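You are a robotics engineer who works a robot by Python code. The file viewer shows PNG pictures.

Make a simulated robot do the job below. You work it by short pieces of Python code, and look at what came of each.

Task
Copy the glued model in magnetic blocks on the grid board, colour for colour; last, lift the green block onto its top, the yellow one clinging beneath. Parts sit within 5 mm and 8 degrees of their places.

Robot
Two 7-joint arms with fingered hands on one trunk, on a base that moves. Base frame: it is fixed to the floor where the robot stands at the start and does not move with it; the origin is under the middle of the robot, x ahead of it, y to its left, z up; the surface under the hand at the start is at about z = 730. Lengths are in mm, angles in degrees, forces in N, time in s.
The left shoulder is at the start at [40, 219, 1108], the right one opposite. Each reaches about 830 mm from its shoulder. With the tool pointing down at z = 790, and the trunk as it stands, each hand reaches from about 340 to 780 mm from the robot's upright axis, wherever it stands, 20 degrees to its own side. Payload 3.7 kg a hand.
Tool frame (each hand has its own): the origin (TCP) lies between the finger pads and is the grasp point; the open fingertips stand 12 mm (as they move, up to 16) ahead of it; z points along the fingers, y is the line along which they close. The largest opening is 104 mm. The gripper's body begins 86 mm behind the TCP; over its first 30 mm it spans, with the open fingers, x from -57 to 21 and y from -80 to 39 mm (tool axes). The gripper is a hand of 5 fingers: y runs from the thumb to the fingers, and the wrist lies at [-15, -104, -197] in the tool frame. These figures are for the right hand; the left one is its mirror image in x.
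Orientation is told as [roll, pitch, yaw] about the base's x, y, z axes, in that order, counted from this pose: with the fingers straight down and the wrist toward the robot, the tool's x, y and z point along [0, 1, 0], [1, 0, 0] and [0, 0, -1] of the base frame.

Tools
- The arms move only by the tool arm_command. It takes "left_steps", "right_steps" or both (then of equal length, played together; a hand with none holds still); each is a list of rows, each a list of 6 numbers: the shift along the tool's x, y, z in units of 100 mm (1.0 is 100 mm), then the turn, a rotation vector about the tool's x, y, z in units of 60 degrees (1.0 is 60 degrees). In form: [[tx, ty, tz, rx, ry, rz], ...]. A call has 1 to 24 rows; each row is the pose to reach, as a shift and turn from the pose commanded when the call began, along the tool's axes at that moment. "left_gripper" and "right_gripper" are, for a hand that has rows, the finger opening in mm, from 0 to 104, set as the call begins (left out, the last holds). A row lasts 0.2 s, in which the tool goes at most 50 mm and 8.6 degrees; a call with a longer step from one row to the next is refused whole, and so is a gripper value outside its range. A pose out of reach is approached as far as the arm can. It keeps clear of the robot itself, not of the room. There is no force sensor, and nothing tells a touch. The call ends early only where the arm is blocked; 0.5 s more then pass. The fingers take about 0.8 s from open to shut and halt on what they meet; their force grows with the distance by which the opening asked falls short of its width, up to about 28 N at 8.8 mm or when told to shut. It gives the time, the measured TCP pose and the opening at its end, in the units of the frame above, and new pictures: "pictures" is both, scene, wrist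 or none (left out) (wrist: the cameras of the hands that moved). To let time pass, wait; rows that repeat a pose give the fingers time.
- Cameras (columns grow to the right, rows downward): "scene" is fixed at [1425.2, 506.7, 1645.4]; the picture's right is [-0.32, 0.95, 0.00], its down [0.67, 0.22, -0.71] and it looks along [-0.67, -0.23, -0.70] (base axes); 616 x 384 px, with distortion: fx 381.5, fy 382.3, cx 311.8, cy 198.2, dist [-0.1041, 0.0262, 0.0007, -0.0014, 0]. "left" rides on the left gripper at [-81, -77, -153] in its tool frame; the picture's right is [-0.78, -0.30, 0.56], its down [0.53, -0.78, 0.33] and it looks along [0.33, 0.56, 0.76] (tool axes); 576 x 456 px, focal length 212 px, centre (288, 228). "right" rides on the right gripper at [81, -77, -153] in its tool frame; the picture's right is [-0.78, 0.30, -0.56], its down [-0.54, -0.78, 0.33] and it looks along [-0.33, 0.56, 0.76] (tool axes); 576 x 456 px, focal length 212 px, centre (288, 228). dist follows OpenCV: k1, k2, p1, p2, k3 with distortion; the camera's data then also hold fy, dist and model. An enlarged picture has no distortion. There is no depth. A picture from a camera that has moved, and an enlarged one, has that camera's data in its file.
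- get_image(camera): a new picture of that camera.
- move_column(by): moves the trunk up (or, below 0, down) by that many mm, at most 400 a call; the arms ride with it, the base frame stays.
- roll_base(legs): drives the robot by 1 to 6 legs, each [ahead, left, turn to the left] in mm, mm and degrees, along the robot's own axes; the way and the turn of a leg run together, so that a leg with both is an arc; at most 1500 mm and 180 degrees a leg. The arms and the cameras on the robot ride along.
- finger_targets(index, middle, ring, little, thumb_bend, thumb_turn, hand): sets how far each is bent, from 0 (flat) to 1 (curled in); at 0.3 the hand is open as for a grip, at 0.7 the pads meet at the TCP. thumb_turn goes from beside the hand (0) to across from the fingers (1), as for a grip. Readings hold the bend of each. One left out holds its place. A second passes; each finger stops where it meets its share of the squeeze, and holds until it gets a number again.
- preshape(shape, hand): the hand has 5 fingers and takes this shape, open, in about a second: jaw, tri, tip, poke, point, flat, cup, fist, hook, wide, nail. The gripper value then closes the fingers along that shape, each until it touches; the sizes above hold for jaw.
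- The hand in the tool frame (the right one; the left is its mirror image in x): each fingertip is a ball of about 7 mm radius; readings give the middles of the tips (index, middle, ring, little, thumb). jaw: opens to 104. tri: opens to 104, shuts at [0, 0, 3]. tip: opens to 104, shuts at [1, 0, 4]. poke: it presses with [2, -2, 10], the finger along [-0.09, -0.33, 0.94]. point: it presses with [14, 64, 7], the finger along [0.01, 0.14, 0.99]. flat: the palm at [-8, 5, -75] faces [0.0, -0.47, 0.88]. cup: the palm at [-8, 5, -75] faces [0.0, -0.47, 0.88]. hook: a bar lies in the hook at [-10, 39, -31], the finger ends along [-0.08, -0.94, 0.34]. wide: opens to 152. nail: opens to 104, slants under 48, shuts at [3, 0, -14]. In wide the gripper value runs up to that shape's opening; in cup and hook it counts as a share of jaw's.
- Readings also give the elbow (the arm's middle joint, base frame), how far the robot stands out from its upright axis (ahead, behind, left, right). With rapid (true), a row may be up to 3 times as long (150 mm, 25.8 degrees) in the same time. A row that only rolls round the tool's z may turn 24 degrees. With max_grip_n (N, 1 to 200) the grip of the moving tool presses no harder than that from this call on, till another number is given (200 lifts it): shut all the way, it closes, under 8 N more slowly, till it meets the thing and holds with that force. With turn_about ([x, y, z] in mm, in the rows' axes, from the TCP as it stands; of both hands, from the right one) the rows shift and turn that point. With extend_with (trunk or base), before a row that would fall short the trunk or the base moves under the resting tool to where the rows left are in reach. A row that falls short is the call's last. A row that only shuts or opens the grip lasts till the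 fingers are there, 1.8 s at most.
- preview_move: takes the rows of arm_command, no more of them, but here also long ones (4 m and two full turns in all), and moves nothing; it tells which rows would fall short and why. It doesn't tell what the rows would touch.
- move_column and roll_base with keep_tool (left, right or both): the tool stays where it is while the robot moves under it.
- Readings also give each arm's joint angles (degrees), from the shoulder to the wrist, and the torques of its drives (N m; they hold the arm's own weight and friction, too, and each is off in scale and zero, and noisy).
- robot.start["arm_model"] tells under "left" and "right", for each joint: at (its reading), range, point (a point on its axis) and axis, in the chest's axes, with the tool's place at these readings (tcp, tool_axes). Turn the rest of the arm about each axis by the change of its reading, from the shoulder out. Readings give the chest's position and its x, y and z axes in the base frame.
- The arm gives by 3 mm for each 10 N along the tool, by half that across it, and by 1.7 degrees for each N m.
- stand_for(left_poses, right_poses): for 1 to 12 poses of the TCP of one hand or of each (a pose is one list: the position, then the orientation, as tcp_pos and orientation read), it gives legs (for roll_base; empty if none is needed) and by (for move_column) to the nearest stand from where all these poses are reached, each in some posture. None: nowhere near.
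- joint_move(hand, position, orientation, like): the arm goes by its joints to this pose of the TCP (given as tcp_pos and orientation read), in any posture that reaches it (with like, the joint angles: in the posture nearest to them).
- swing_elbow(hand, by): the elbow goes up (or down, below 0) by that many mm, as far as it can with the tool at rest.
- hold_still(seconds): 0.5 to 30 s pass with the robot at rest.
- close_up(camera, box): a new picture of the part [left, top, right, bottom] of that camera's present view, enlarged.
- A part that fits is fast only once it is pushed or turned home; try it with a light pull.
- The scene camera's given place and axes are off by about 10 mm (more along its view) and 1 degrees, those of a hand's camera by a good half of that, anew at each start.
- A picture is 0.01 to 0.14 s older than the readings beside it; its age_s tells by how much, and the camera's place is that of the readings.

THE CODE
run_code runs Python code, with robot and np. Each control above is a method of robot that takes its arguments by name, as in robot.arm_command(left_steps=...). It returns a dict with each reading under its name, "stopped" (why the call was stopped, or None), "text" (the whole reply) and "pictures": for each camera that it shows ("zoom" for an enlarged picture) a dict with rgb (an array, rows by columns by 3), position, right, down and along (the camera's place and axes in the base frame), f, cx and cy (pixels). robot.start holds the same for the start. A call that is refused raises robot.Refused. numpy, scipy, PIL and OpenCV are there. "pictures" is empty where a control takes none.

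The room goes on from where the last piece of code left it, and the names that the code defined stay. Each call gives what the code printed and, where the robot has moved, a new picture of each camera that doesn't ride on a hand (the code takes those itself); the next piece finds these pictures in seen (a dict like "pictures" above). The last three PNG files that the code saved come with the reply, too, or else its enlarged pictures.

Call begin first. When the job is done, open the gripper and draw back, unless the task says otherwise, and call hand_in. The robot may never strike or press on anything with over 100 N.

Request:
begin()

```text
The code runs in /workdir/runs/start0.
time_s: 0.0
left_tcp_pos: [388.8, 355.1, 991.5]
left_orientation: [-0.1, 0.1, 0.0]
left_gripper_width: 103.6
left_shape: jaw
left_bend: [0.3, 0.3, 0.3, 0.3, 0.3, 0.97]
left_fingertips: [[-6.7, 57.4, 2.5], [10.5, 59.2, 4.1], [28.1, 59.6, -0.3], [43.0, 56.7, -19.2], [0.0, -59.3, 1.8]]
left_joint angles: [19.1, 76.6, 7.4, 129.5, 73.2, -89.8, 36.6]
left_joint torques: [6.2, 10.35, 4.67, -0.39, -0.58, 0.95, -0.07]
left_elbow: [82.2, 529.9, 1044.3]
right_tcp_pos: [510.1, -5.1, 1032.1]
right_orientation: [0.0, 0.1, 0.0]
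right_gripper_width: 103.7
right_shape: jaw
right_bend: [0.3, 0.3, 0.3, 0.3, 0.3, 0.97]
right_fingertips: [[5.8, 57.3, 2.6], [-11.2, 58.6, 3.6], [-27.9, 58.7, -0.4], [-42.5, 57.8, -19.1], [-0.7, -59.1, 2.7]]
right_joint angles: [87.2, 14.5, -63.3, 98.1, -127.6, 106.6, -111.4]
right_joint torques: [17.71, -0.37, 7.5, 0.39, -1.05, -0.12, -0.02]
right_elbow: [351.7, -279.4, 1099.7]
trunk travel left (down, up): [-345.0, 127.0]
robot x, y, heading: [1.6, 2.1, 0.2]
stands out: [585.0, 377.0, 604.0, 347.0]
chest position: [2.4, 3.2, 1106.9]
chest axes: [[1.0, 0.0, -0.0015], [0.0, 1.0, -0.0017], [0.0015, 0.0017, 1.0]]
at 0 s; pictures: scene
```

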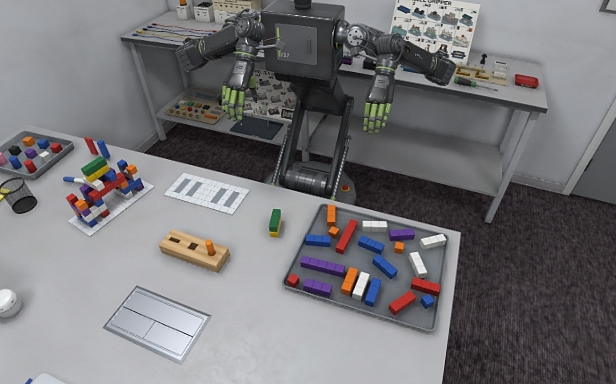

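```python
from PIL import Image
import json
def save(p, name):
    Image.fromarray(p['rgb']).save(name)
print({k:v for k,v in robot.start.items() if k not in ('pictures',)})
r=robot.close_up(camera='scene', box=[55,130,175,245]); save(r['pictures']['zoom'],'z1.png')
print(r['text'])
print({k:v for k,v in r['pictures']['zoom'].items() if k!='rgb'}, r['pictures']['zoom']['rgb'].shape)
r=robot.close_up(camera='scene', box=[150,160,300,280]); save(r['pictures']['zoom'],'z2.png')
r=robot.close_up(camera='scene', box=[275,195,455,340]); save(r['pictures']['zoom'],'z3.png')
```

```text
{'stopped': None, 'text': 'time_s: 0.0\nleft_tcp_pos: [388.8, 355.1, 991.5]\nleft_orientation: [-0.1, 0.1, 0.0]\nleft_gripper_width: 103.6\nleft_shape: jaw\nleft_bend: [0.3, 0.3, 0.3, 0.3, 0.3, 0.97]\nleft_fingertips: [[-6.7, 57.4, 2.5], [10.5, 59.2, 4.1], [28.1, 59.6, -0.3], [43.0, 56.7, -19.2], [0.0, -59.3, 1.8]]\nleft_joint angles: [19.1, 76.6, 7.4, 129.5, 73.2, -89.8, 36.6]\nleft_joint torques: [6.2, 10.35, 4.67, -0.39, -0.58, 0.95, -0.07]\nleft_elbow: [82.2, 529.9, 1044.3]\nright_tcp_pos: [510.1, -5.1, 1032.1]\nright_orientation: [0.0, 0.1, 0.0]\nright_gripper_width: 103.7\nright_shape: jaw\nright_bend: [0.3, 0.3, 0.3, 0.3, 0.3, 0.97]\nright_fingertips: [[5.8, 57.3, 2.6], [-11.2, 58.6, 3.6], [-27.9, 58.7, -0.4], [-42.5, 57.8, -19.1], [-0.7, -59.1, 2.7]]\nright_joint angles: [87.2, 14.5, -63.3, 98.1, -127.6, 106.6, -111.4]\nright_joint torques: [17.71, -0.37, 7.5, 0.39, -1.05, -0.12, -0.02]\nright_elbow: [351.7, -279.4, 1099.7]\ntrunk travel left (down, up): [-345.0, 127.0]\nrobot x, y, heading: [1.6, 2.1, 0.2]\nstands out: [585.0, 377.0, 604.0, 347.0]\nchest position: [2.4, 3.2, 1106.9]\nchest axes: [[1.0, 0.0, -0.0015], [0.0, 1.0, -0.0017], [0.0015, 0.0017, 1.0]]', 'time_s': 0.0, 'left_tcp_pos':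 [388.8, 355.1, 991.5], 'left_orientation': [-0.1, 0.1, 0.0], 'left_gripper_width': 103.6, 'left_shape': 'jaw', 'left_bend': [0.3, 0.3, 0.3, 0.3, 0.3, 0.97], 'left_fingertips': [[-6.7, 57.4, 2.5], [10.5, 59.2, 4.1], [28.1, 59.6, -0.3], [43.0, 56.7, -19.2], [0.0, -59.3, 1.8]], 'left_joint angles': [19.1, 76.6, 7.4, 129.5, 73.2, -89.8, 36.6], 'left_joint torques': [6.2, 10.35, 4.67, -0.39, -0.58, 0.95, -0.07], 'left_elbow': [82.2, 529.9, 1044.3], 'right_tcp_pos': [510.1, -5.1, 1032.1], 'right_orientation': [0.0, 0.1, 0.0], 'right_gripper_width': 103.7, 'right_shape': 'jaw', 'right_bend': [0.3, 0.3, 0.3, 0.3, 0.3, 0.97], 'right_fingertips': [[5.8, 57.3, 2.6], [-11.2, 58.6, 3.6], [-27.9, 58.7, -0.4], [-42.5, 57.8, -19.1], [-0.7, -59.1, 2.7]], 'right_joint angles': [87.2, 14.5, -63.3, 98.1, -127.6, 106.6, -111.4], 'right_joint torques': [17.71, -0.37, 7.5, 0.39, -1.05, -0.12, -0.02], 'right_elbow': [351.7, -279.4, 1099.7], 'trunk travel left (down, up)': [-345.0, 127.0], 'robot x, y, heading': [1.6, 2.1, 0.2], 'stands out': [585.0, 377.0, 604.0, 347.0], 'chest position': [2.4, 3.2, 1106.9], 'chest axes': [[1.0, 0.0, -0.0015], [0.0, 1.0, -0.0017], [0.0015, 0.0017, 1.0]], 'arm_model': {'left': {'at': [19.12, 76.63, 7.38, 129.5, 73.25, -89.82, 36.58], 'range': [[-66.0, 170.0], [-23.0, 147.0], [-147.0, 147.0], [2.0, 144.0], [-164.0, 164.0], [-115.0, 115.0], [-172.0, 172.0]], 'point': [[38.4, 148.7, 0.9], [38.4, 217.2, 1.0], [45.6, 309.8, -19.6], [80.4, 526.5, -58.8], [153.2, 486.0, -11.5], [281.1, 367.2, 84.2], [314.3, 367.3, 40.3]], 'axis': [[0.0, -1.0, -0.0017], [0.9444, -0.0006, 0.3289], [-0.076, -0.9733, 0.2166], [0.4386, -0.2277, -0.8693], [-0.6426, 0.5968, -0.4806], [-0.4751, -0.8024, -0.3611], [-0.6031, -0.0018, 0.7977]], 'slides': [False, False, False, False, False, False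, False], 'tcp': [385.9, 352.6, -112.9], 'tool_axes': [[-0.0003, 1.0, 0.0021], [1.0, 0.0003, 0.0016], [0.0016, 0.0021, -1.0]]}, 'right': {'at': [87.19, 14.54, -63.3, 98.08, -127.65, 106.62, -111.44], 'range': [[-66.0, 170.0], [-23.0, 147.0], [-147.0, 147.0], [2.0, 144.0], [-164.0, 164.0], [-115.0, 115.0], [-172.0, 172.0]], 'point': [[38.4, -152.5, 0.4], [38.4, -221.1, 0.3], [130.4, -244.9, -4.2], [350.0, -283.4, -5.7], [379.9, -202.5, 36.0], [401.2, -25.1, 124.0], [434.3, -25.0, 80.1]], 'axis': [[0.0, -1.0, -0.0017], [-0.0475, 0.0017, -0.9989], [0.9669, -0.251, -0.0464], [-0.0702, -0.4364, 0.897], [0.107, 0.8907, 0.4417], [-0.7424, 0.3671, -0.5604], [0.6031, 0.002, -0.7977]], 'slides': [False, False, False, False, False, False, False], 'tcp': [505.9, -9.6, -73.1], 'tool_axes': [[0.0002, 1.0, 0.0026], [1.0, -0.0002, 0.0016], [0.0016, 0.0026, -1.0]]}}}
3.20 times; it has an f, cx and cy of its own
{'position': array([1425.2,  506.7, 1645.4]), 'right': array([-0.3179,  0.9481,  0.    ]), 'down': array([ 0.6666,  0.2235, -0.7111]), 'along': array([-0.6742, -0.2261, -0.7031]), 'f': 1221.6, 'cx': 960.2, 'cy': 228.9, 'age_s': 0.02} (385, 616, 3)
at 0 s; pictures: z1.png, z2.png, z3.png
```

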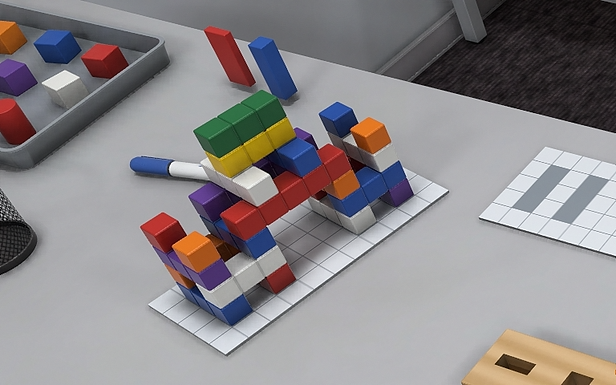

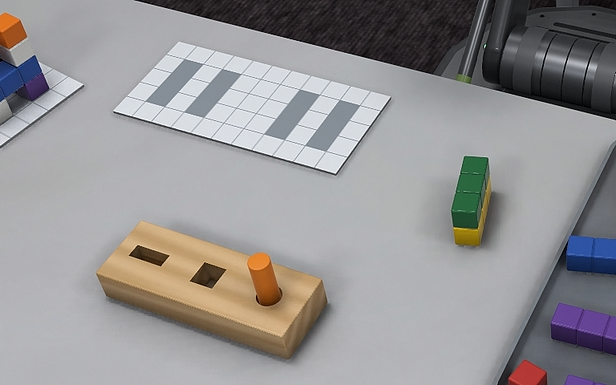

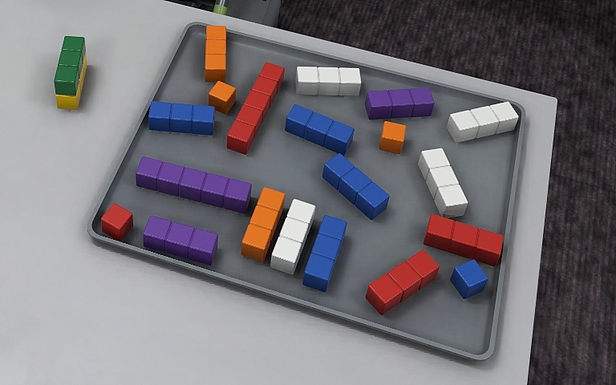

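```python
import cv2
def up(p,name,s=2):
    im=Image.fromarray(p['rgb']); im=im.resize((int(im.width*s),int(im.height*s)),Image.LANCZOS); im.save(name)
def ray(p,u,v):
    x=(u-p['cx'])/p['f']; y=(v-p['cy'])/p.get('fy',p['f'])
    if 'dist' in p and p['dist'] is not None:
        K=np.array([[p['f'],0,p['cx']],[0,p.get('fy',p['f']),p['cy']],[0,0,1]])
        x,y=cv2.undistortPoints(np.array([[[u,v]]],float),K,np.array(p['dist'],float))[0,0]
    d=np.array(p['right'])*x+np.array(p['down'])*y+np.array(p['along'])
    return np.array(p['position'],float),d/np.linalg.norm(d)
def onz(p,u,v,z):
    o,d=ray(p,u,v); return o+d*(z-o[2])/d[2]
def proj(p,P):
    P=np.atleast_2d(P)-np.array(p['position'])
    x=P@np.array(p['right']);y=P@np.array(p['down']);z=P@np.array(p['along'])
    return np.stack([p['cx']+p['f']*x/z,p['cy']+p.get('fy',p['f'])*y/z],-1)
z1=robot.close_up(camera='scene', box=[55,130,175,245])['pictures']['zoom']
z2=robot.close_up(camera='scene', box=[150,160,300,280])['pictures']['zoom']
z3=robot.close_up(camera='scene', box=[275,195,455,340])['pictures']['zoom']
for uv in [(148,305),(226,354),(449,189)]: print('model',onz(z1,*uv,733))
for uv in [(113,111),(179,42),(391,96),(337,174)]: print('board',onz(z2,*uv,733))
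print('green',onz(z2,467,245,730),onz(z2,470,180,780))
for uv in [(190,22),(525,103),(490,360),(90,235)]: print('tray',onz(z3,*uv,745))
print('table',onz(z3,557,98,730),onz(z3,130,0,730),onz(z2,616,122,730),onz(z2,150,0,730))
z=robot.close_up(camera='scene', box=[62,148,158,240])['pictures']['zoom']; up(z,'a.png',2)
l=robot.get_image(camera='left')['pictures']['left']; up(l,'l.png',1.5)
r=robot.get_image(camera='right')['pictures']['right']; up(r,'r.png',1.5)
print({k:v for k,v in r.items() if k!='rgb'})
```

```text
model [ 910.8743593  -521.84142624  733.        ]
model [ 937.35400501 -402.30531362  733.        ]
model [ 669.72470349 -338.96851618  733.        ]
board [ 697.64174374 -282.27043132  733.        ]
board [ 574.63901888 -276.79300957  733.        ]
board [579.50083718  -4.83173252 733.        ]
board [704.38416811  -7.59494103 733.        ]
green [747.11448615 155.41690927 730.        ] [707.38453749 145.84082596 780.        ]
tray [575.33017018 255.31639993 745.        ]
tray [577.5372713  671.70008725 745.        ]
tray [915.83835631 662.88801777 745.        ]
tray [909.04356961 250.13588017 745.        ]
table [543.04125595 710.56428331 730.        ] [547.38101345 163.02219283 730.        ] [536.5226877 242.4218774 730.       ] [ 515.48001252 -354.96431445  730.        ]
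{'position': array([ 430.4,   75.9, 1184.7]), 'right': array([ 0.2969, -0.7755,  0.5572]), 'down': array([-0.7771, -0.5354, -0.331 ]), 'along': array([ 0.5549, -0.3347, -0.7616]), 'f': 211.6, 'cx': 288.0, 'cy': 228.0, 'age_s': 0.018}
at 0 s; pictures: a.png, l.png, r.png
```

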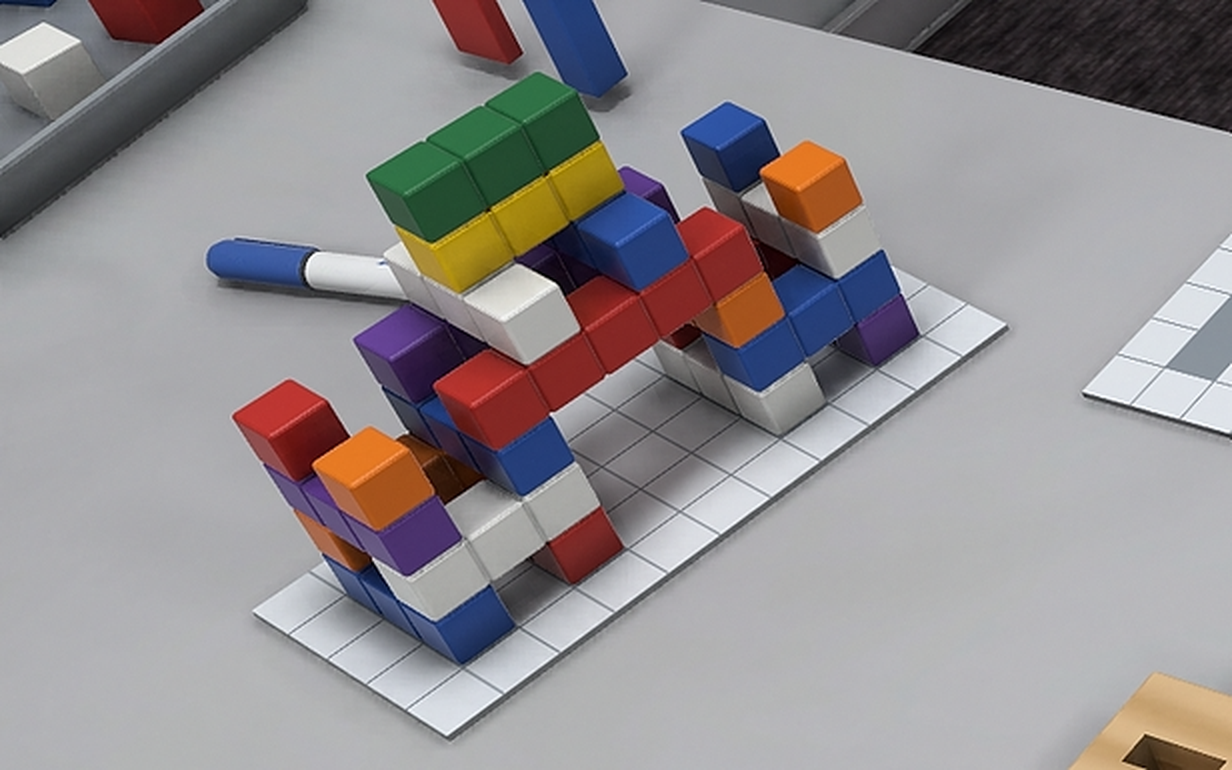

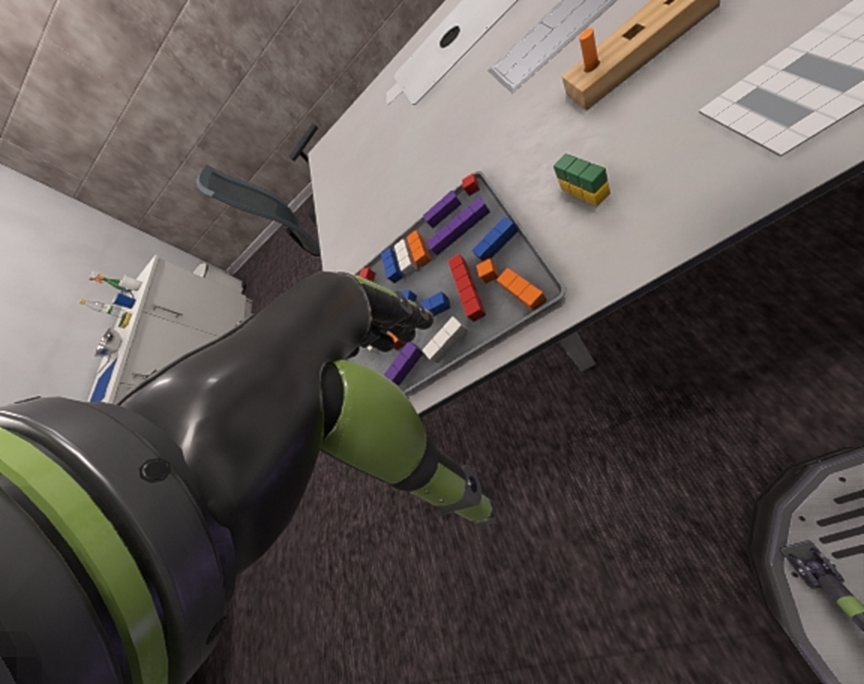

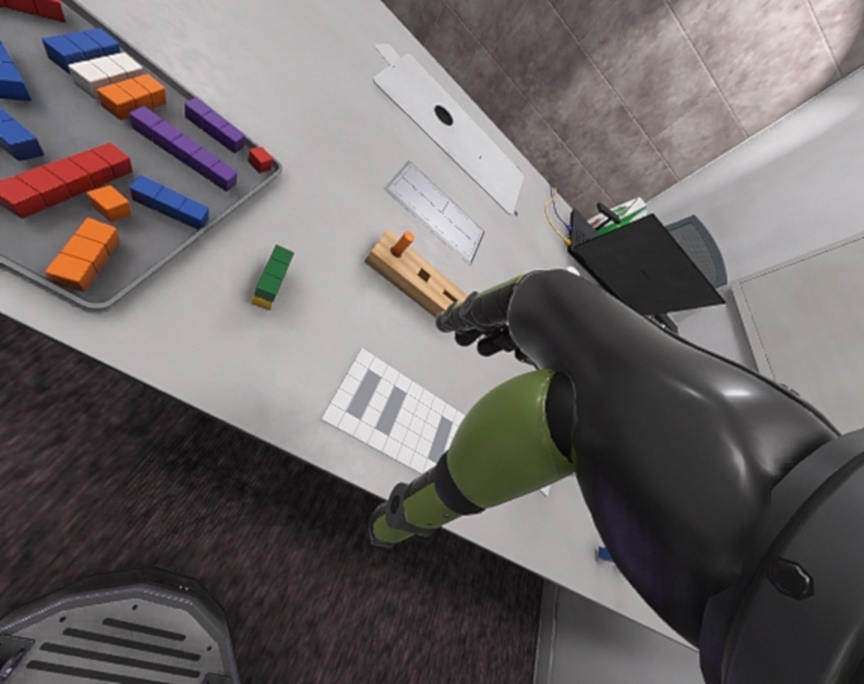

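```python
import time
from scipy.spatial.transform import Rotation as Rot
np.set_printoptions(precision=2,suppress=True,linewidth=160)
R0=np.array([[0,1,0],[1,0,0],[0,0,-1]],float).T
def o2R(o): return Rot.from_euler('xyz',o,degrees=True).as_matrix()@R0
def R2o(R): return Rot.from_matrix(R@R0.T).as_euler('xyz',degrees=True)
S=dict(robot.start)
def upd(r):
    for k,v in r.items():
        if k not in('pictures',): S[k]=v
    if r.get('stopped'): print('STOPPED',r['stopped'])
    return r
def pose(h): return np.array(S[h+'_tcp_pos'],float),o2R(S[h+'_orientation'])
def rows_to(p0,Ra,targets,step=40,astep=7.5):
    rows=[];pp,RR=p0,Ra
    for p,R in targets:
        p=np.array(p,float)
        rv=Rot.from_matrix(RR.T@R).as_rotvec()
        n=max(1,int(np.ceil(max(np.linalg.norm(p-pp)/step,np.degrees(np.linalg.norm(rv))/astep))))
        for k in range(1,n+1):
            pk=pp+(p-pp)*k/n; Rk=RR@Rot.from_rotvec(rv*k/n).as_matrix()
            rows.append((pk,Rk))
        pp,RR=p,R
    return rows
def rel(p0,Ra,p,R):
    return list(Ra.T@(p-p0)/100)+list(np.degrees(Rot.from_matrix(Ra.T@R).as_rotvec())/60)
def prev(h,p,o):
    p0,Ra=pose(h)
    return robot.preview_move(**{h+'_steps':[rel(p0,Ra,np.array(p,float),o2R(o))]})['text']
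print(prev('right',[560,-380,1000],[0,0,0]))
print(robot.stand_for(left_poses=[[640,-245,745,0,0,0],[640,-40,745,0,0,0],[880,620,745,0,0,0],[880,290,745,0,0,0],[600,620,745,0,0,0],[640,-140,950,0,0,0]])['text'])
print(robot.stand_for(left_poses=[[640,-245,745,0,0,-90],[640,-40,745,0,0,-90],[640,-245,745,0,0,0],[640,-140,950,0,0,0]])['text'])
z=robot.close_up(camera='scene', box=[250,100,400,220])['pictures']['zoom']; up(z,'a.png',1.5)
z=robot.close_up(camera='scene', box=[160,165,255,225])['pictures']['zoom']; up(z,'b.png',1.5)
z=robot.close_up(camera='scene', box=[300,240,400,310])['pictures']['zoom']; up(z,'c.png',1.5)
```

```text
every row is in reach
right fingertips at the last pose, as now bent (base frame): [[616.0, -376.0, 998.0], [617.0, -393.0, 997.0], [617.0, -410.0, 1001.0], [615.0, -425.0, 1020.0], [499.0, -382.0, 999.0]]
legs: [[375.0, 75.0, 0.0], [0.0, 0.0, -30.0]]
by: -100.0
legs: [[225.0, -150.0, 0.0]]
by: 0.0
at 0 s; pictures: scene, a.png, b.png, c.png
```

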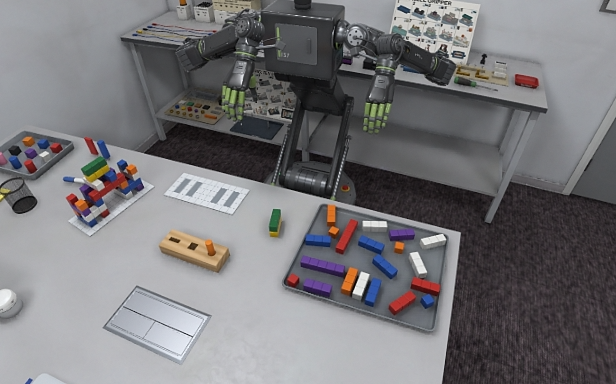

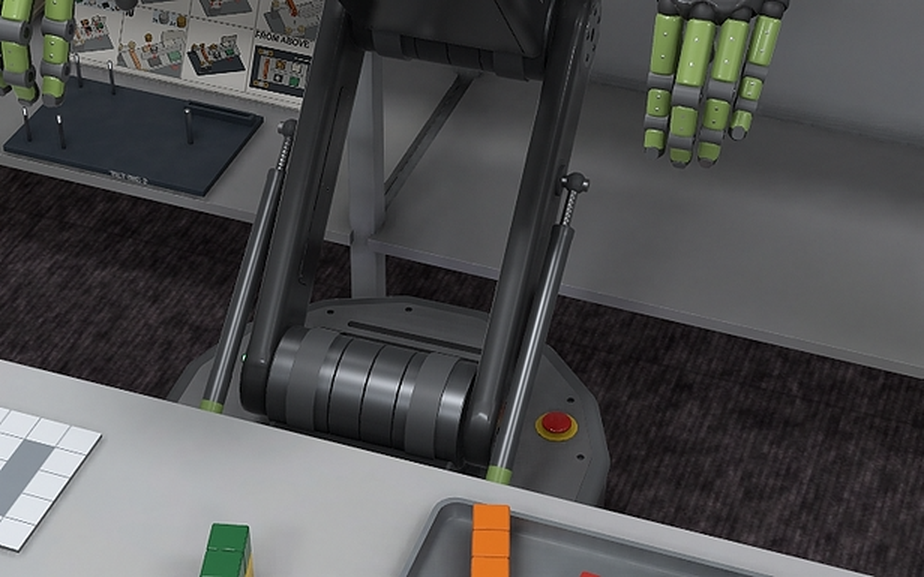

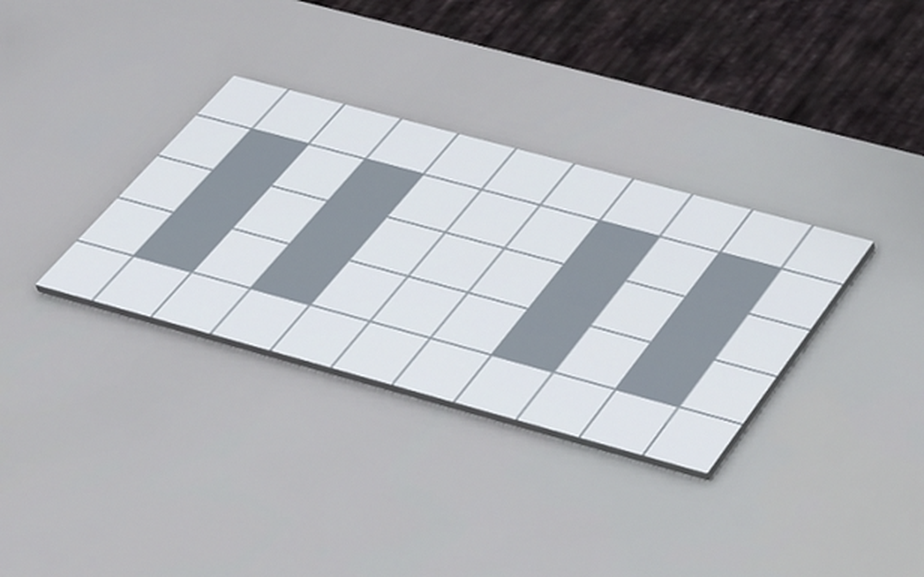

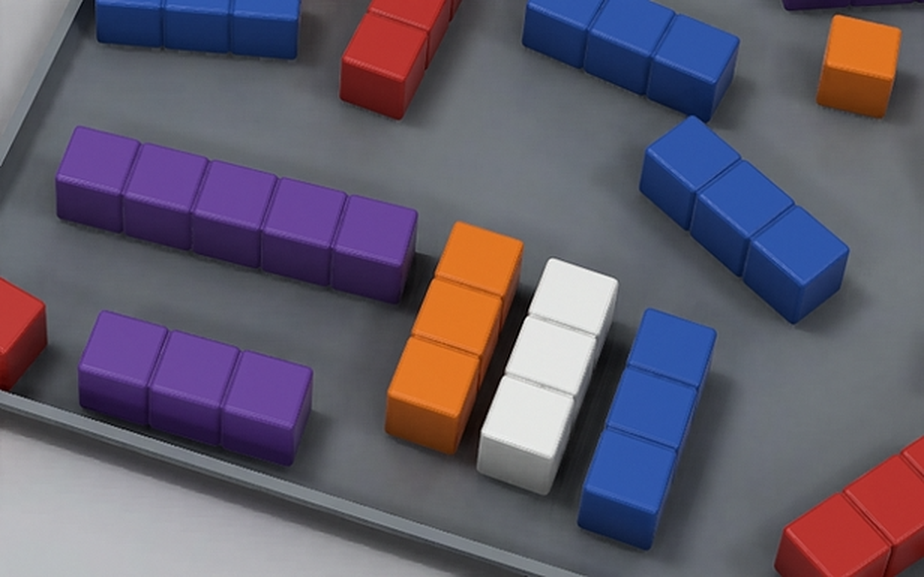

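```python
CMD={}
def cur(h):
    return CMD[h] if h in CMD else pose(h)
def run_rows(h,rows,grip=None,**kw):
    """rows: absolute poses. Uses tracked commanded pose as the base"""
    r=None
    while rows:
        chunk,rows=rows[:24],rows[24:]
        p0,Ra=cur(h)
        a={h+'_steps':[rel(p0,Ra,p,R) for p,R in chunk]}
        if grip is not None: a[h+'_gripper']=float(grip)
        r=upd(robot.arm_command(**a,**kw))
        pm,Rm=pose(h)
        err=np.linalg.norm(pm-chunk[-1][0]); aerr=np.degrees(Rot.from_matrix(Rm.T@chunk[-1][1]).magnitude())
        if r.get('stopped') or err>8 or aerr>4:
            print('short/blocked',err,aerr,r['text'][:600]); CMD.pop(h,None); raise RuntimeError('move fell short')
        CMD[h]=chunk[-1]
    return r
def go(h,*targets,step=40,astep=7.5,grip=None,**kw):
    T=[(np.array(p,float),(o2R(o) if np.ndim(o)==1 else o)) for p,o in targets]
    p0,Ra=cur(h)
    return run_rows(h,rows_to(p0,Ra,T,step,astep),grip,**kw)
def img(h): 
    r=robot.get_image(camera=h); return r['pictures'][h]
def zoom(cam,box): return robot.close_up(camera=cam,box=[int(round(b)) for b in box])['pictures']['zoom']
r=go('right',([560,-330,1030],[0,0,0]))
print(r['text'])
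p=img('right'); up(p,'r.png',1.5)
```

```text
time_s: 3.0
left_tcp_pos: [387.9, 354.8, 990.7]
left_orientation: [-0.1, 0.1, 0.0]
left_gripper_width: 103.6
left_shape: jaw
left_bend: [0.3, 0.3, 0.3, 0.3, 0.3, 0.97]
left_fingertips: [[-6.7, 57.4, 2.5], [10.5, 59.2, 4.1], [28.1, 59.6, -0.3], [43.0, 56.7, -19.2], [0.0, -59.3, 1.8]]
left_joint angles: [17.1, 75.9, 8.7, 129.6, 72.4, -89.7, 36.2]
left_joint torques: [5.89, 10.22, 4.87, 0.0, -0.55, 0.92, -0.04]
left_elbow: [82.0, 525.7, 1047.3]
right_tcp_pos: [555.7, -330.7, 1030.8]
right_orientation: [-0.1, 0.1, 0.0]
right_gripper_width: 103.7
right_shape: jaw
right_bend: [0.3, 0.3, 0.3, 0.3, 0.3, 0.97]
right_fingertips: [[5.8, 57.3, 2.6], [-11.2, 58.6, 3.6], [-27.9, 58.7, -0.4], [-42.5, 57.8, -19.1], [-0.7, -59.1, 2.7]]
right_joint angles: [84.3, 58.4, -60.1, 94.1, -111.5, 83.8, -148.9]
right_joint torques: [15.24, 0.11, 7.99, 0.13, -0.62, -0.34, 0.07]
right_elbow: [222.7, -481.4, 1104.7]
right joints allow a turn about the tool's z of: [130.0, -10.0]
trunk travel left (down, up): [-345.0, 127.0]
robot x, y, heading: [1.6, 2.1, 0.2]
stands out: [632.0, 374.0, 602.0, 554.0]
chest position: [2.0, 0.2, 1111.1]
chest axes: [[1.0, 0.0, -0.0011], [0.0, 1.0, -0.0002], [0.0011, 0.0002, 1.0]]
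at 3 s; pictures: scene, r.png
```

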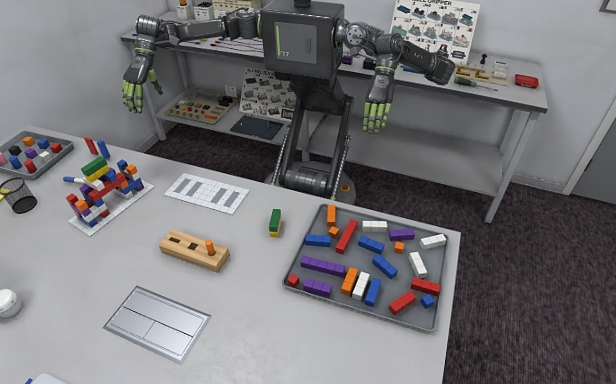

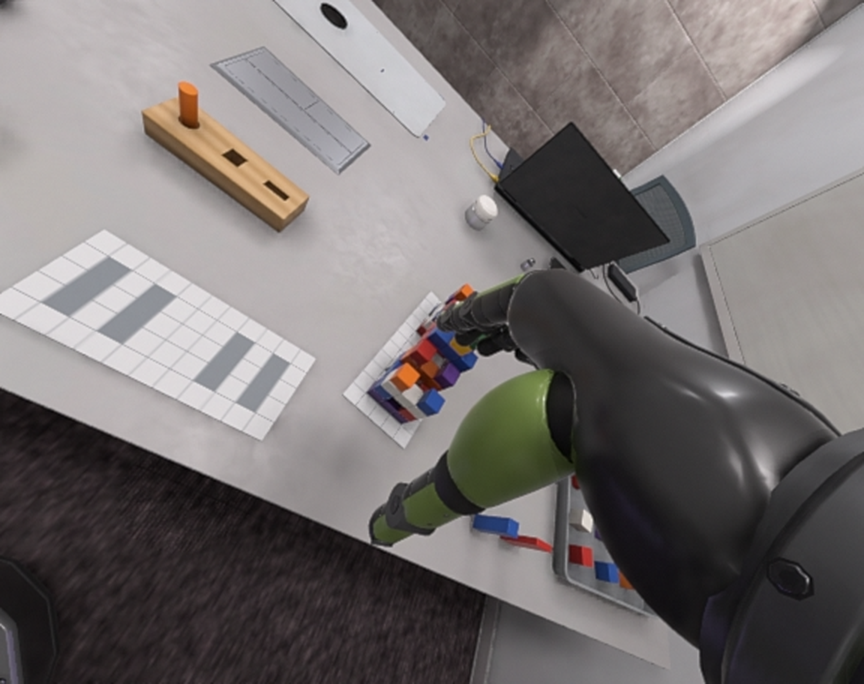

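```python
print(prev('right',[530,-690,1000],[0,0,0]))
r=go('right',([530,-690,1000],[0,0,0]))
print(S['right_tcp_pos'],S['right_orientation'],S['right_joint angles'])
p=img('right'); up(p,'r.png',1.5)
c=proj(p,[800,-430,810])[0]; print(c)
z=zoom('right',[c[0]-75,c[1]-60,c[0]+75,c[1]+60]); up(z,'a.png',2)
```

```text
right hand would fall short: row 1 (row 1: joint 7 at its end (1 is at the shoulder); short by 210.0 mm and 0.0 degrees; no clear posture reaches the last pose from here; it does with the base 0.0 mm ahead and -100.0 to the left; it does with the tool turned by [-21.0, -21.0, 0.0] degrees about the base axes; with extend_with the robot looks for a place from which the rows are in reach)
right fingertips at the last pose, as now bent (base frame): [[590.0, -685.0, 997.0], [591.0, -702.0, 995.0], [591.0, -719.0, 999.0], [589.0, -734.0, 1018.0], [473.0, -691.0, 997.0]]
short/blocked 209.14839229599642 0.2 time_s: 4.3
left_tcp_pos: [388.0, 354.3, 990.4]
left_orientation: [-0.1, 0.1, 0.0]
left_gripper_width: 103.6
left_shape: jaw
left_bend: [0.3, 0.3, 0.3, 0.3, 0.3, 0.97]
left_fingertips: [[-6.7, 57.4, 2.5], [10.5, 59.2, 4.1], [28.1, 59.6, -0.3], [43.0, 56.7, -19.2], [0.0, -59.3, 1.8]]
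left_joint angles: [13.8, 74.3, 10.6, 130.2, 70.6, -89.4, 35.7]
left_joint torques: [6.9, 10.89, 4.57, 0.19, -0.38, 0.86, -0.03]
left_elbow: [78.1, 526.8, 1045.8]
right_tcp_pos: [542.7, -482.4, 1022.0]
right_orientation: [0.0, 0.2, 0.0]
right_gripper_width: 103.7
right_shape: jaw
right_bend: [0.3, 0.3, 0.3, 0.3, 0.
Traceback (most recent call last):
  File "code5", line 3, in <module>
    r=go('right',([530,-690,1000],[0,0,0]))
  File "code4", line 23, in go
    return run_rows(h,rows_to(p0,Ra,T,step,astep),grip,**kw)
  File "code4", line 17, in run_rows
    print('short/blocked',err,aerr,r['text'][:600]); CMD.pop(h,None); raise RuntimeError('move fell short')
                                                                      ^^^^^^^^^^^^^^^^^^^^^^^^^^^^^^^^^^^^^
RuntimeError: move fell short
at 4 s; pictures: scene
```

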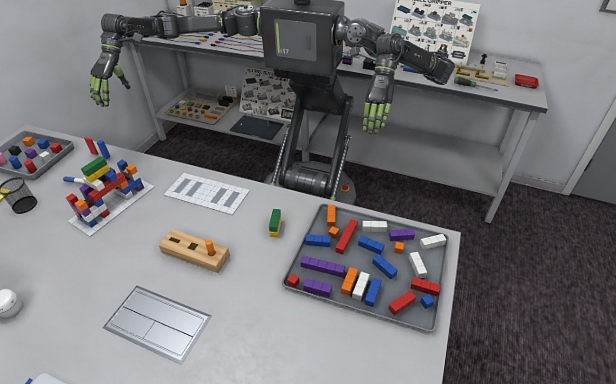

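```python
from scipy.optimize import least_squares
AM=robot.start['arm_model']
def rod(a,t):
    K=np.array([[0,-a[2],a[1]],[a[2],0,-a[0]],[-a[1],a[0],0]]); return np.eye(3)+np.sin(t)*K+(1-np.cos(t))*K@K
AMn={h:dict(at=np.array(AM[h]['at']),pt=np.array(AM[h]['point']),ax=np.array([np.array(a)/np.linalg.norm(a) for a in AM[h]['axis']]),rg=np.array(AM[h]['range']),tcp=np.array(AM[h]['tcp']),R=np.array(AM[h]['tool_axes']).T) for h in AM}
def fk(h,q,full=False):
    m=AMn[h];R=np.eye(3);t=np.zeros(3);P=[];A=[]
    for i in range(7):
        P.append(R@m['pt'][i]+t);A.append(R@m['ax'][i])
        Ri=rod(m['ax'][i],np.radians(q[i]-m['at'][i])); ti=m['pt'][i]-Ri@m['pt'][i]
        t=R@ti+t;R=R@Ri
    if full: return R@m['tcp']+t,R@m['R'],np.array(P),np.array(A)
    return R@m['tcp']+t,R@m['R']
def chest(): return np.array(S['chest position']),np.array(S['chest axes']).T
for h in('left','right'):
    c,C=chest();p_,R_=fk(h,S[h+'_joint angles']);print(c+C@p_,R2o(C@R_),S[h+'_tcp_pos'],S[h+'_joint angles'])
def ik(h,p,R,q0,ch=None,it=60):
    c,C=ch if ch is not None else chest()
    p=C.T@(np.array(p,float)-c);R=C.T@R;q=np.array(q0,float);rg=AMn[h]['rg'];mid=rg.mean(1);hw=(rg[:,1]-rg[:,0])/2
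    for k in range(it):
        pp,RR,P,A=fk(h,q,True)
        e=np.r_[(p-pp)/300,Rot.from_matrix(R@RR.T).as_rotvec()]
        J=np.vstack([np.cross(A,pp-P).T/300,A.T])
        Ji=J.T@np.linalg.inv(J@J.T+1e-3*np.eye(6))
        g=-((q-mid)/hw)**5*0.15*(k<it-10)
        dq=Ji@e+(np.eye(7)-Ji@J)@g
        dq*=min(1,0.4/np.abs(dq).max())
        q=np.clip(q+np.degrees(dq),rg[:,0],rg[:,1])
    pp,RR=fk(h,q)
    return q,np.linalg.norm(p-pp)+300*Rot.from_matrix(R@RR.T).magnitude(),np.min(np.minimum(q-rg[:,0],rg[:,1]-q))
p=img('right'); up(p,'r.png',1.5)
c=proj(p,[790,-430,810])[0]; print(c)
z=zoom('right',[c[0]-65,c[1]-52,c[0]+65,c[1]+52]); up(z,'a.png',2)
```

```text
[386.78 353.7  992.6 ] [ 0.01  0.1  -0.06] [388.0, 354.3, 990.4] [13.8, 74.3, 10.6, 130.2, 70.6, -89.4, 35.7]
[ 539.9  -482.35 1022.01] [0.08 0.12 0.02] [542.7, -482.4, 1022.0] [82.4, 70.5, -60.7, 79.9, -101.4, 74.7, -172.8]
[251.1  174.87]
at 4 s; pictures: r.png, a.png
```

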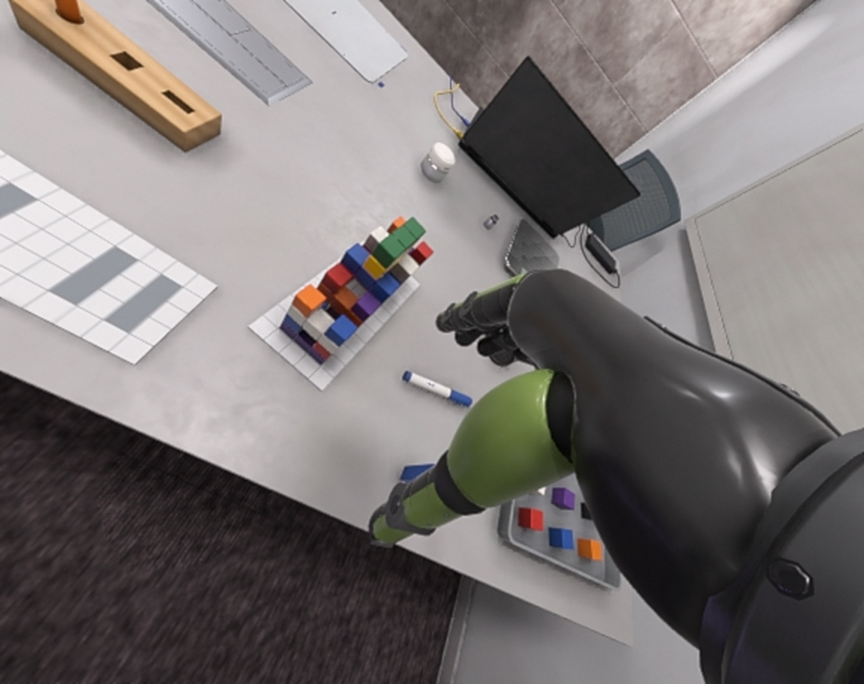

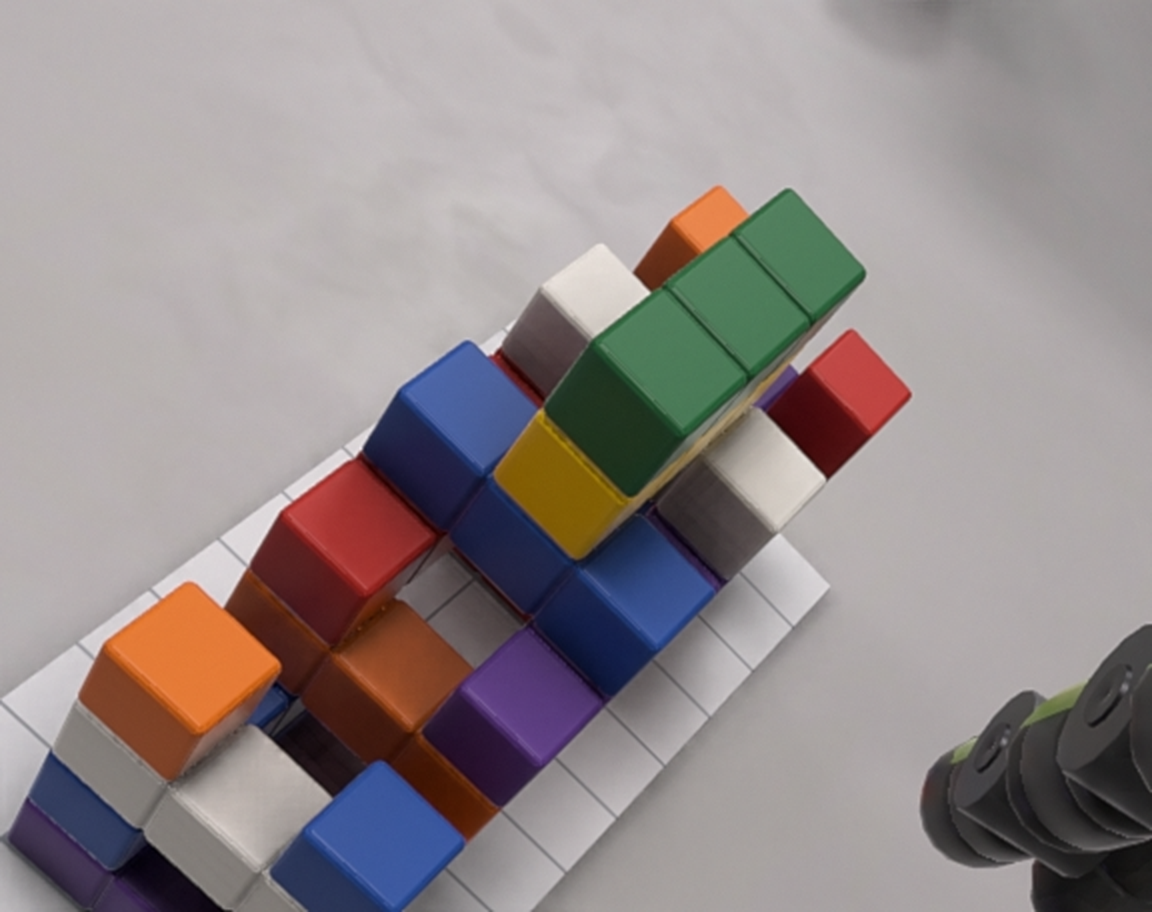

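```python
def yawrange(h,p,ch,q0s,yaws=range(-150,151,15)):
    out=[]
    for y in yaws:
        ok=False
        for q0 in q0s:
            q,e,m=ik(h,p,o2R([0,0,y]),q0,ch,it=40)
            if e<1 and m>3: ok=True;break
        out.append('#' if ok else '.')
    return ''.join(out)
qL=[np.array([40,40,-20,90,70,-80,30.]),np.array([60,20,-40,70,40,-60,0.])]
t=time.time()
for b in [(150,0,1107,0),(200,0,1107,0),(200,-60,1107,0),(200,0,1000,0),(200,0,1200,0)]:
    ch=(np.array(b[:3],float),Rot.from_euler('z',b[3],degrees=True).as_matrix())
    print(b,' yaw -150..150; zero at col 10')
    for p in [(640,-245,750),(640,-40,750),(640,-140,930),(710,150,770),(620,290,750),(880,290,750),(850,460,750),(860,600,750),(620,620,750)]:
        print('   ',p,yawrange('left',p,ch,qL))
print(time.time()-t)
```

```text
(150, 0, 1107, 0)  yaw -150..150; zero at col 10
    (640, -245, 750) .....###.............
    (640, -40, 750) .#############.......
    (640, -140, 930) ..###########........
    (710, 150, 770) ..##############.....
    (620, 290, 750) ###################..
    (880, 290, 750) ...........#.........
    (850, 460, 750) .....................
    (860, 600, 750) .....................
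    (620, 620, 750) ........############.
(200, 0, 1107, 0)  yaw -150..150; zero at col 10
    (640, -245, 750) ....#####............
    (640, -40, 750) #############........
    (640, -140, 930) #############........
    (710, 150, 770) ##############.......
    (620, 290, 750) ##################...
    (880, 290, 750) ........#######......
    (850, 460, 750) .........#######.....
    (860, 600, 750) .....................
    (620, 620, 750) .......##############
(200, -60, 1107, 0)  yaw -150..150; zero at col 10
    (640, -245, 750) ..#########..........
    (640, -40, 750) ##############.......
    (640, -140, 930) ################.....
    (710, 150, 770) ################.....
    (620, 290, 750) ###############.###..
    (880, 290, 750) .........######......
    (850, 460, 750) ...........####......
    (860, 600, 750) .....................
    (620, 620, 750) .........###########.
(200, 0, 1000, 0)  yaw -150..150; zero at col 10
    (640, -245, 750) ...######............
    (640, -40, 750) ################.....
    (640, -140, 930) .############........
    (710, 150, 770) #################....
    (620, 290, 750) ##################...
    (880, 290, 750) .......#########.....
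    (850, 460, 750) .........#######.....
    (860, 600, 750) .....................
    (620, 620, 750) ......#############..
(200, 0, 1200, 0)  yaw -150..150; zero at col 10
    (640, -245, 750) .....###.............
    (640, -40, 750) ################.....
    (640, -140, 930) ############.........
    (710, 150, 770) .#################.#.
    (620, 290, 750) #####################
    (880, 290, 750) .........####........
    (850, 460, 750) ...........###.......
    (860, 600, 750) .....................
    (620, 620, 750) ........############.
66.66748833656311
at 4 s; pictures: none, as the robot has not moved
```

```python
def ony(p,u,v,y):
    o,d=ray(p,u,v); return o+d*(y-o[1])/d[1]
z=zoom('scene',[250,100,400,220])
for uv in [(375/1.5,400/1.5),(385/1.5,345/1.5),(365/1.5,450/1.5),(460/1.5,60/1.5)]: print(ony(z,*uv,0))
r=go('right',([400,-330,1040],[0,0,-20]))
print(S['right_tcp_pos'],S['right_orientation'],S['right_joint angles'],S['stands out'])
r=go('left',([340,330,1000],[0,0,-60]))
print(S['left_tcp_pos'],S['left_orientation'],S['left_joint angles'],S['stands out'])
p=img('right'); up(p,'r.png',1.5)
l=img('left'); up(l,'l.png',1.5)
```

```text
[ -6.25   0.   260.45]
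[-42.09   0.   313.03]
[ 29.76   0.   214.84]
[-310.88    0.    522.29]
[400.7, -333.0, 1036.1] [0.1, -0.4, -19.9] [84.3, 77.4, -58.9, 130.5, -110.0, 97.4, -113.4] [473.0, 367.0, 600.0, 595.0]
[341.0, 330.6, 1001.2] [0.4, -0.1, -59.9] [12.8, 68.4, 18.2, 119.6, 104.1, -94.7, -26.1] [473.0, 367.0, 589.0, 595.0]
at 8 s; pictures: scene, r.png, l.png
```

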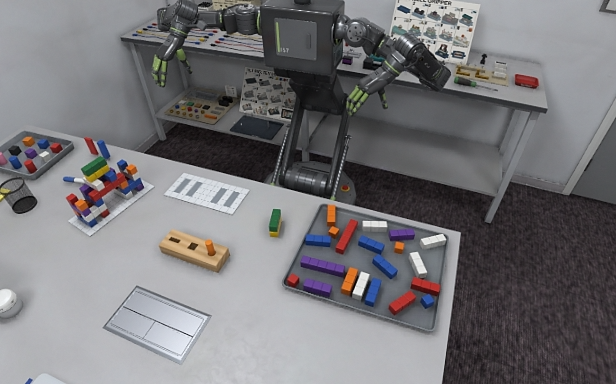

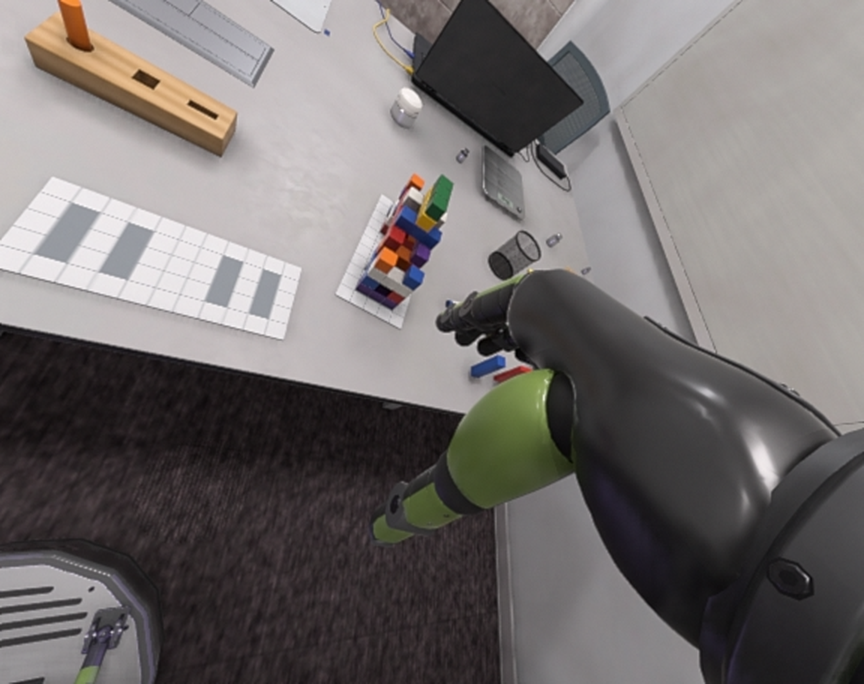

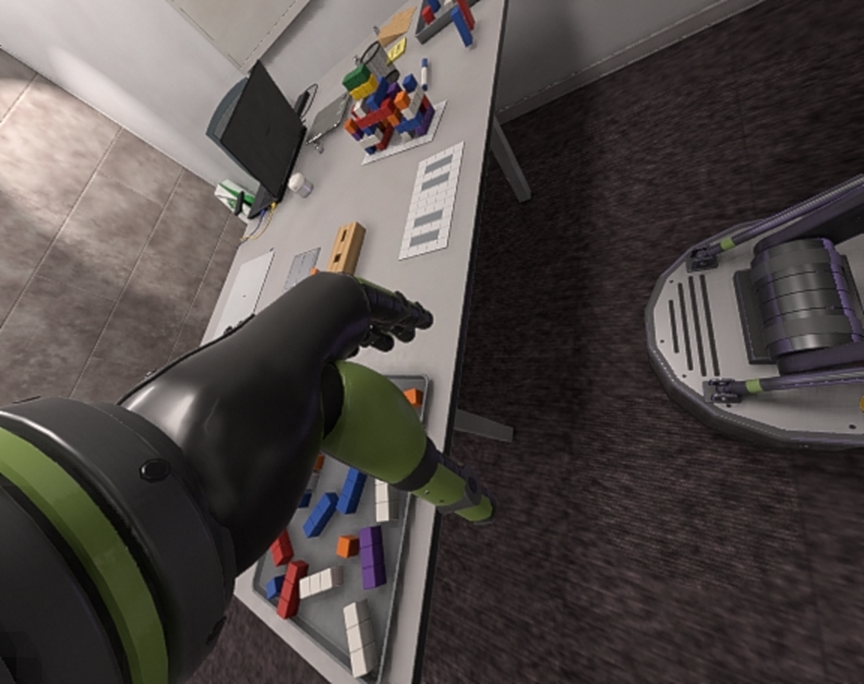

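```python
for uv in [(513,433),(527,198),(457,420),(495,130)]: print('foot',onz(l,uv[0]/1.5,uv[1]/1.5,20))
for uv in [(645,320),(655,280),(660,380),(720,430),(800,447),(720,230)]: print('base',onz(l,uv[0]/1.5,uv[1]/1.5,100),onz(l,uv[0]/1.5,uv[1]/1.5,180))
for uv in [(492,120),(468,300),(425,650)]: print('edge',onz(l,uv[0]/1.5,uv[1]/1.5,730))
z=zoom('left',[250,40,440,330]); up(z,'a.png',2)
c=proj(l,[790,-430,810])[0]
z=zoom('left',[c[0]-48,c[1]-38,c[0]+48,c[1]+38]); up(z,'b.png',2)
c=proj(p,[790,-430,810])[0]
z=zoom('right',[c[0]-60,c[1]-55,c[0]+60,c[1]+60]); up(z,'c.png',2)
```

```text
foot [668.04 273.37  20.  ]
foot [ 656.79 -773.29   20.  ]
foot [904.12 242.64  20.  ]
foot [  854.97 -1322.45    20.  ]
base [248.1  -80.33 100.  ] [246.87 -46.92 180.  ]
base [ 214.35 -208.49  100.  ] [ 215.68 -165.33  180.  ]
base [225.63 102.47 100.  ] [226.1  121.97 180.  ]
base [116.03 227.87 100.  ] [124.84 237.84 180.  ]
base [-11.76 253.71 100.  ] [  6.77 261.72 180.  ]
base [  51.53 -337.26  100.  ] [  65.25 -284.32  180.  ]
edge [ 473.5 -302.3  730. ]
edge [485.48 114.63 730.  ]
edge [494.07 598.07 730.  ]
at 8 s; pictures: a.png, b.png, c.png
```

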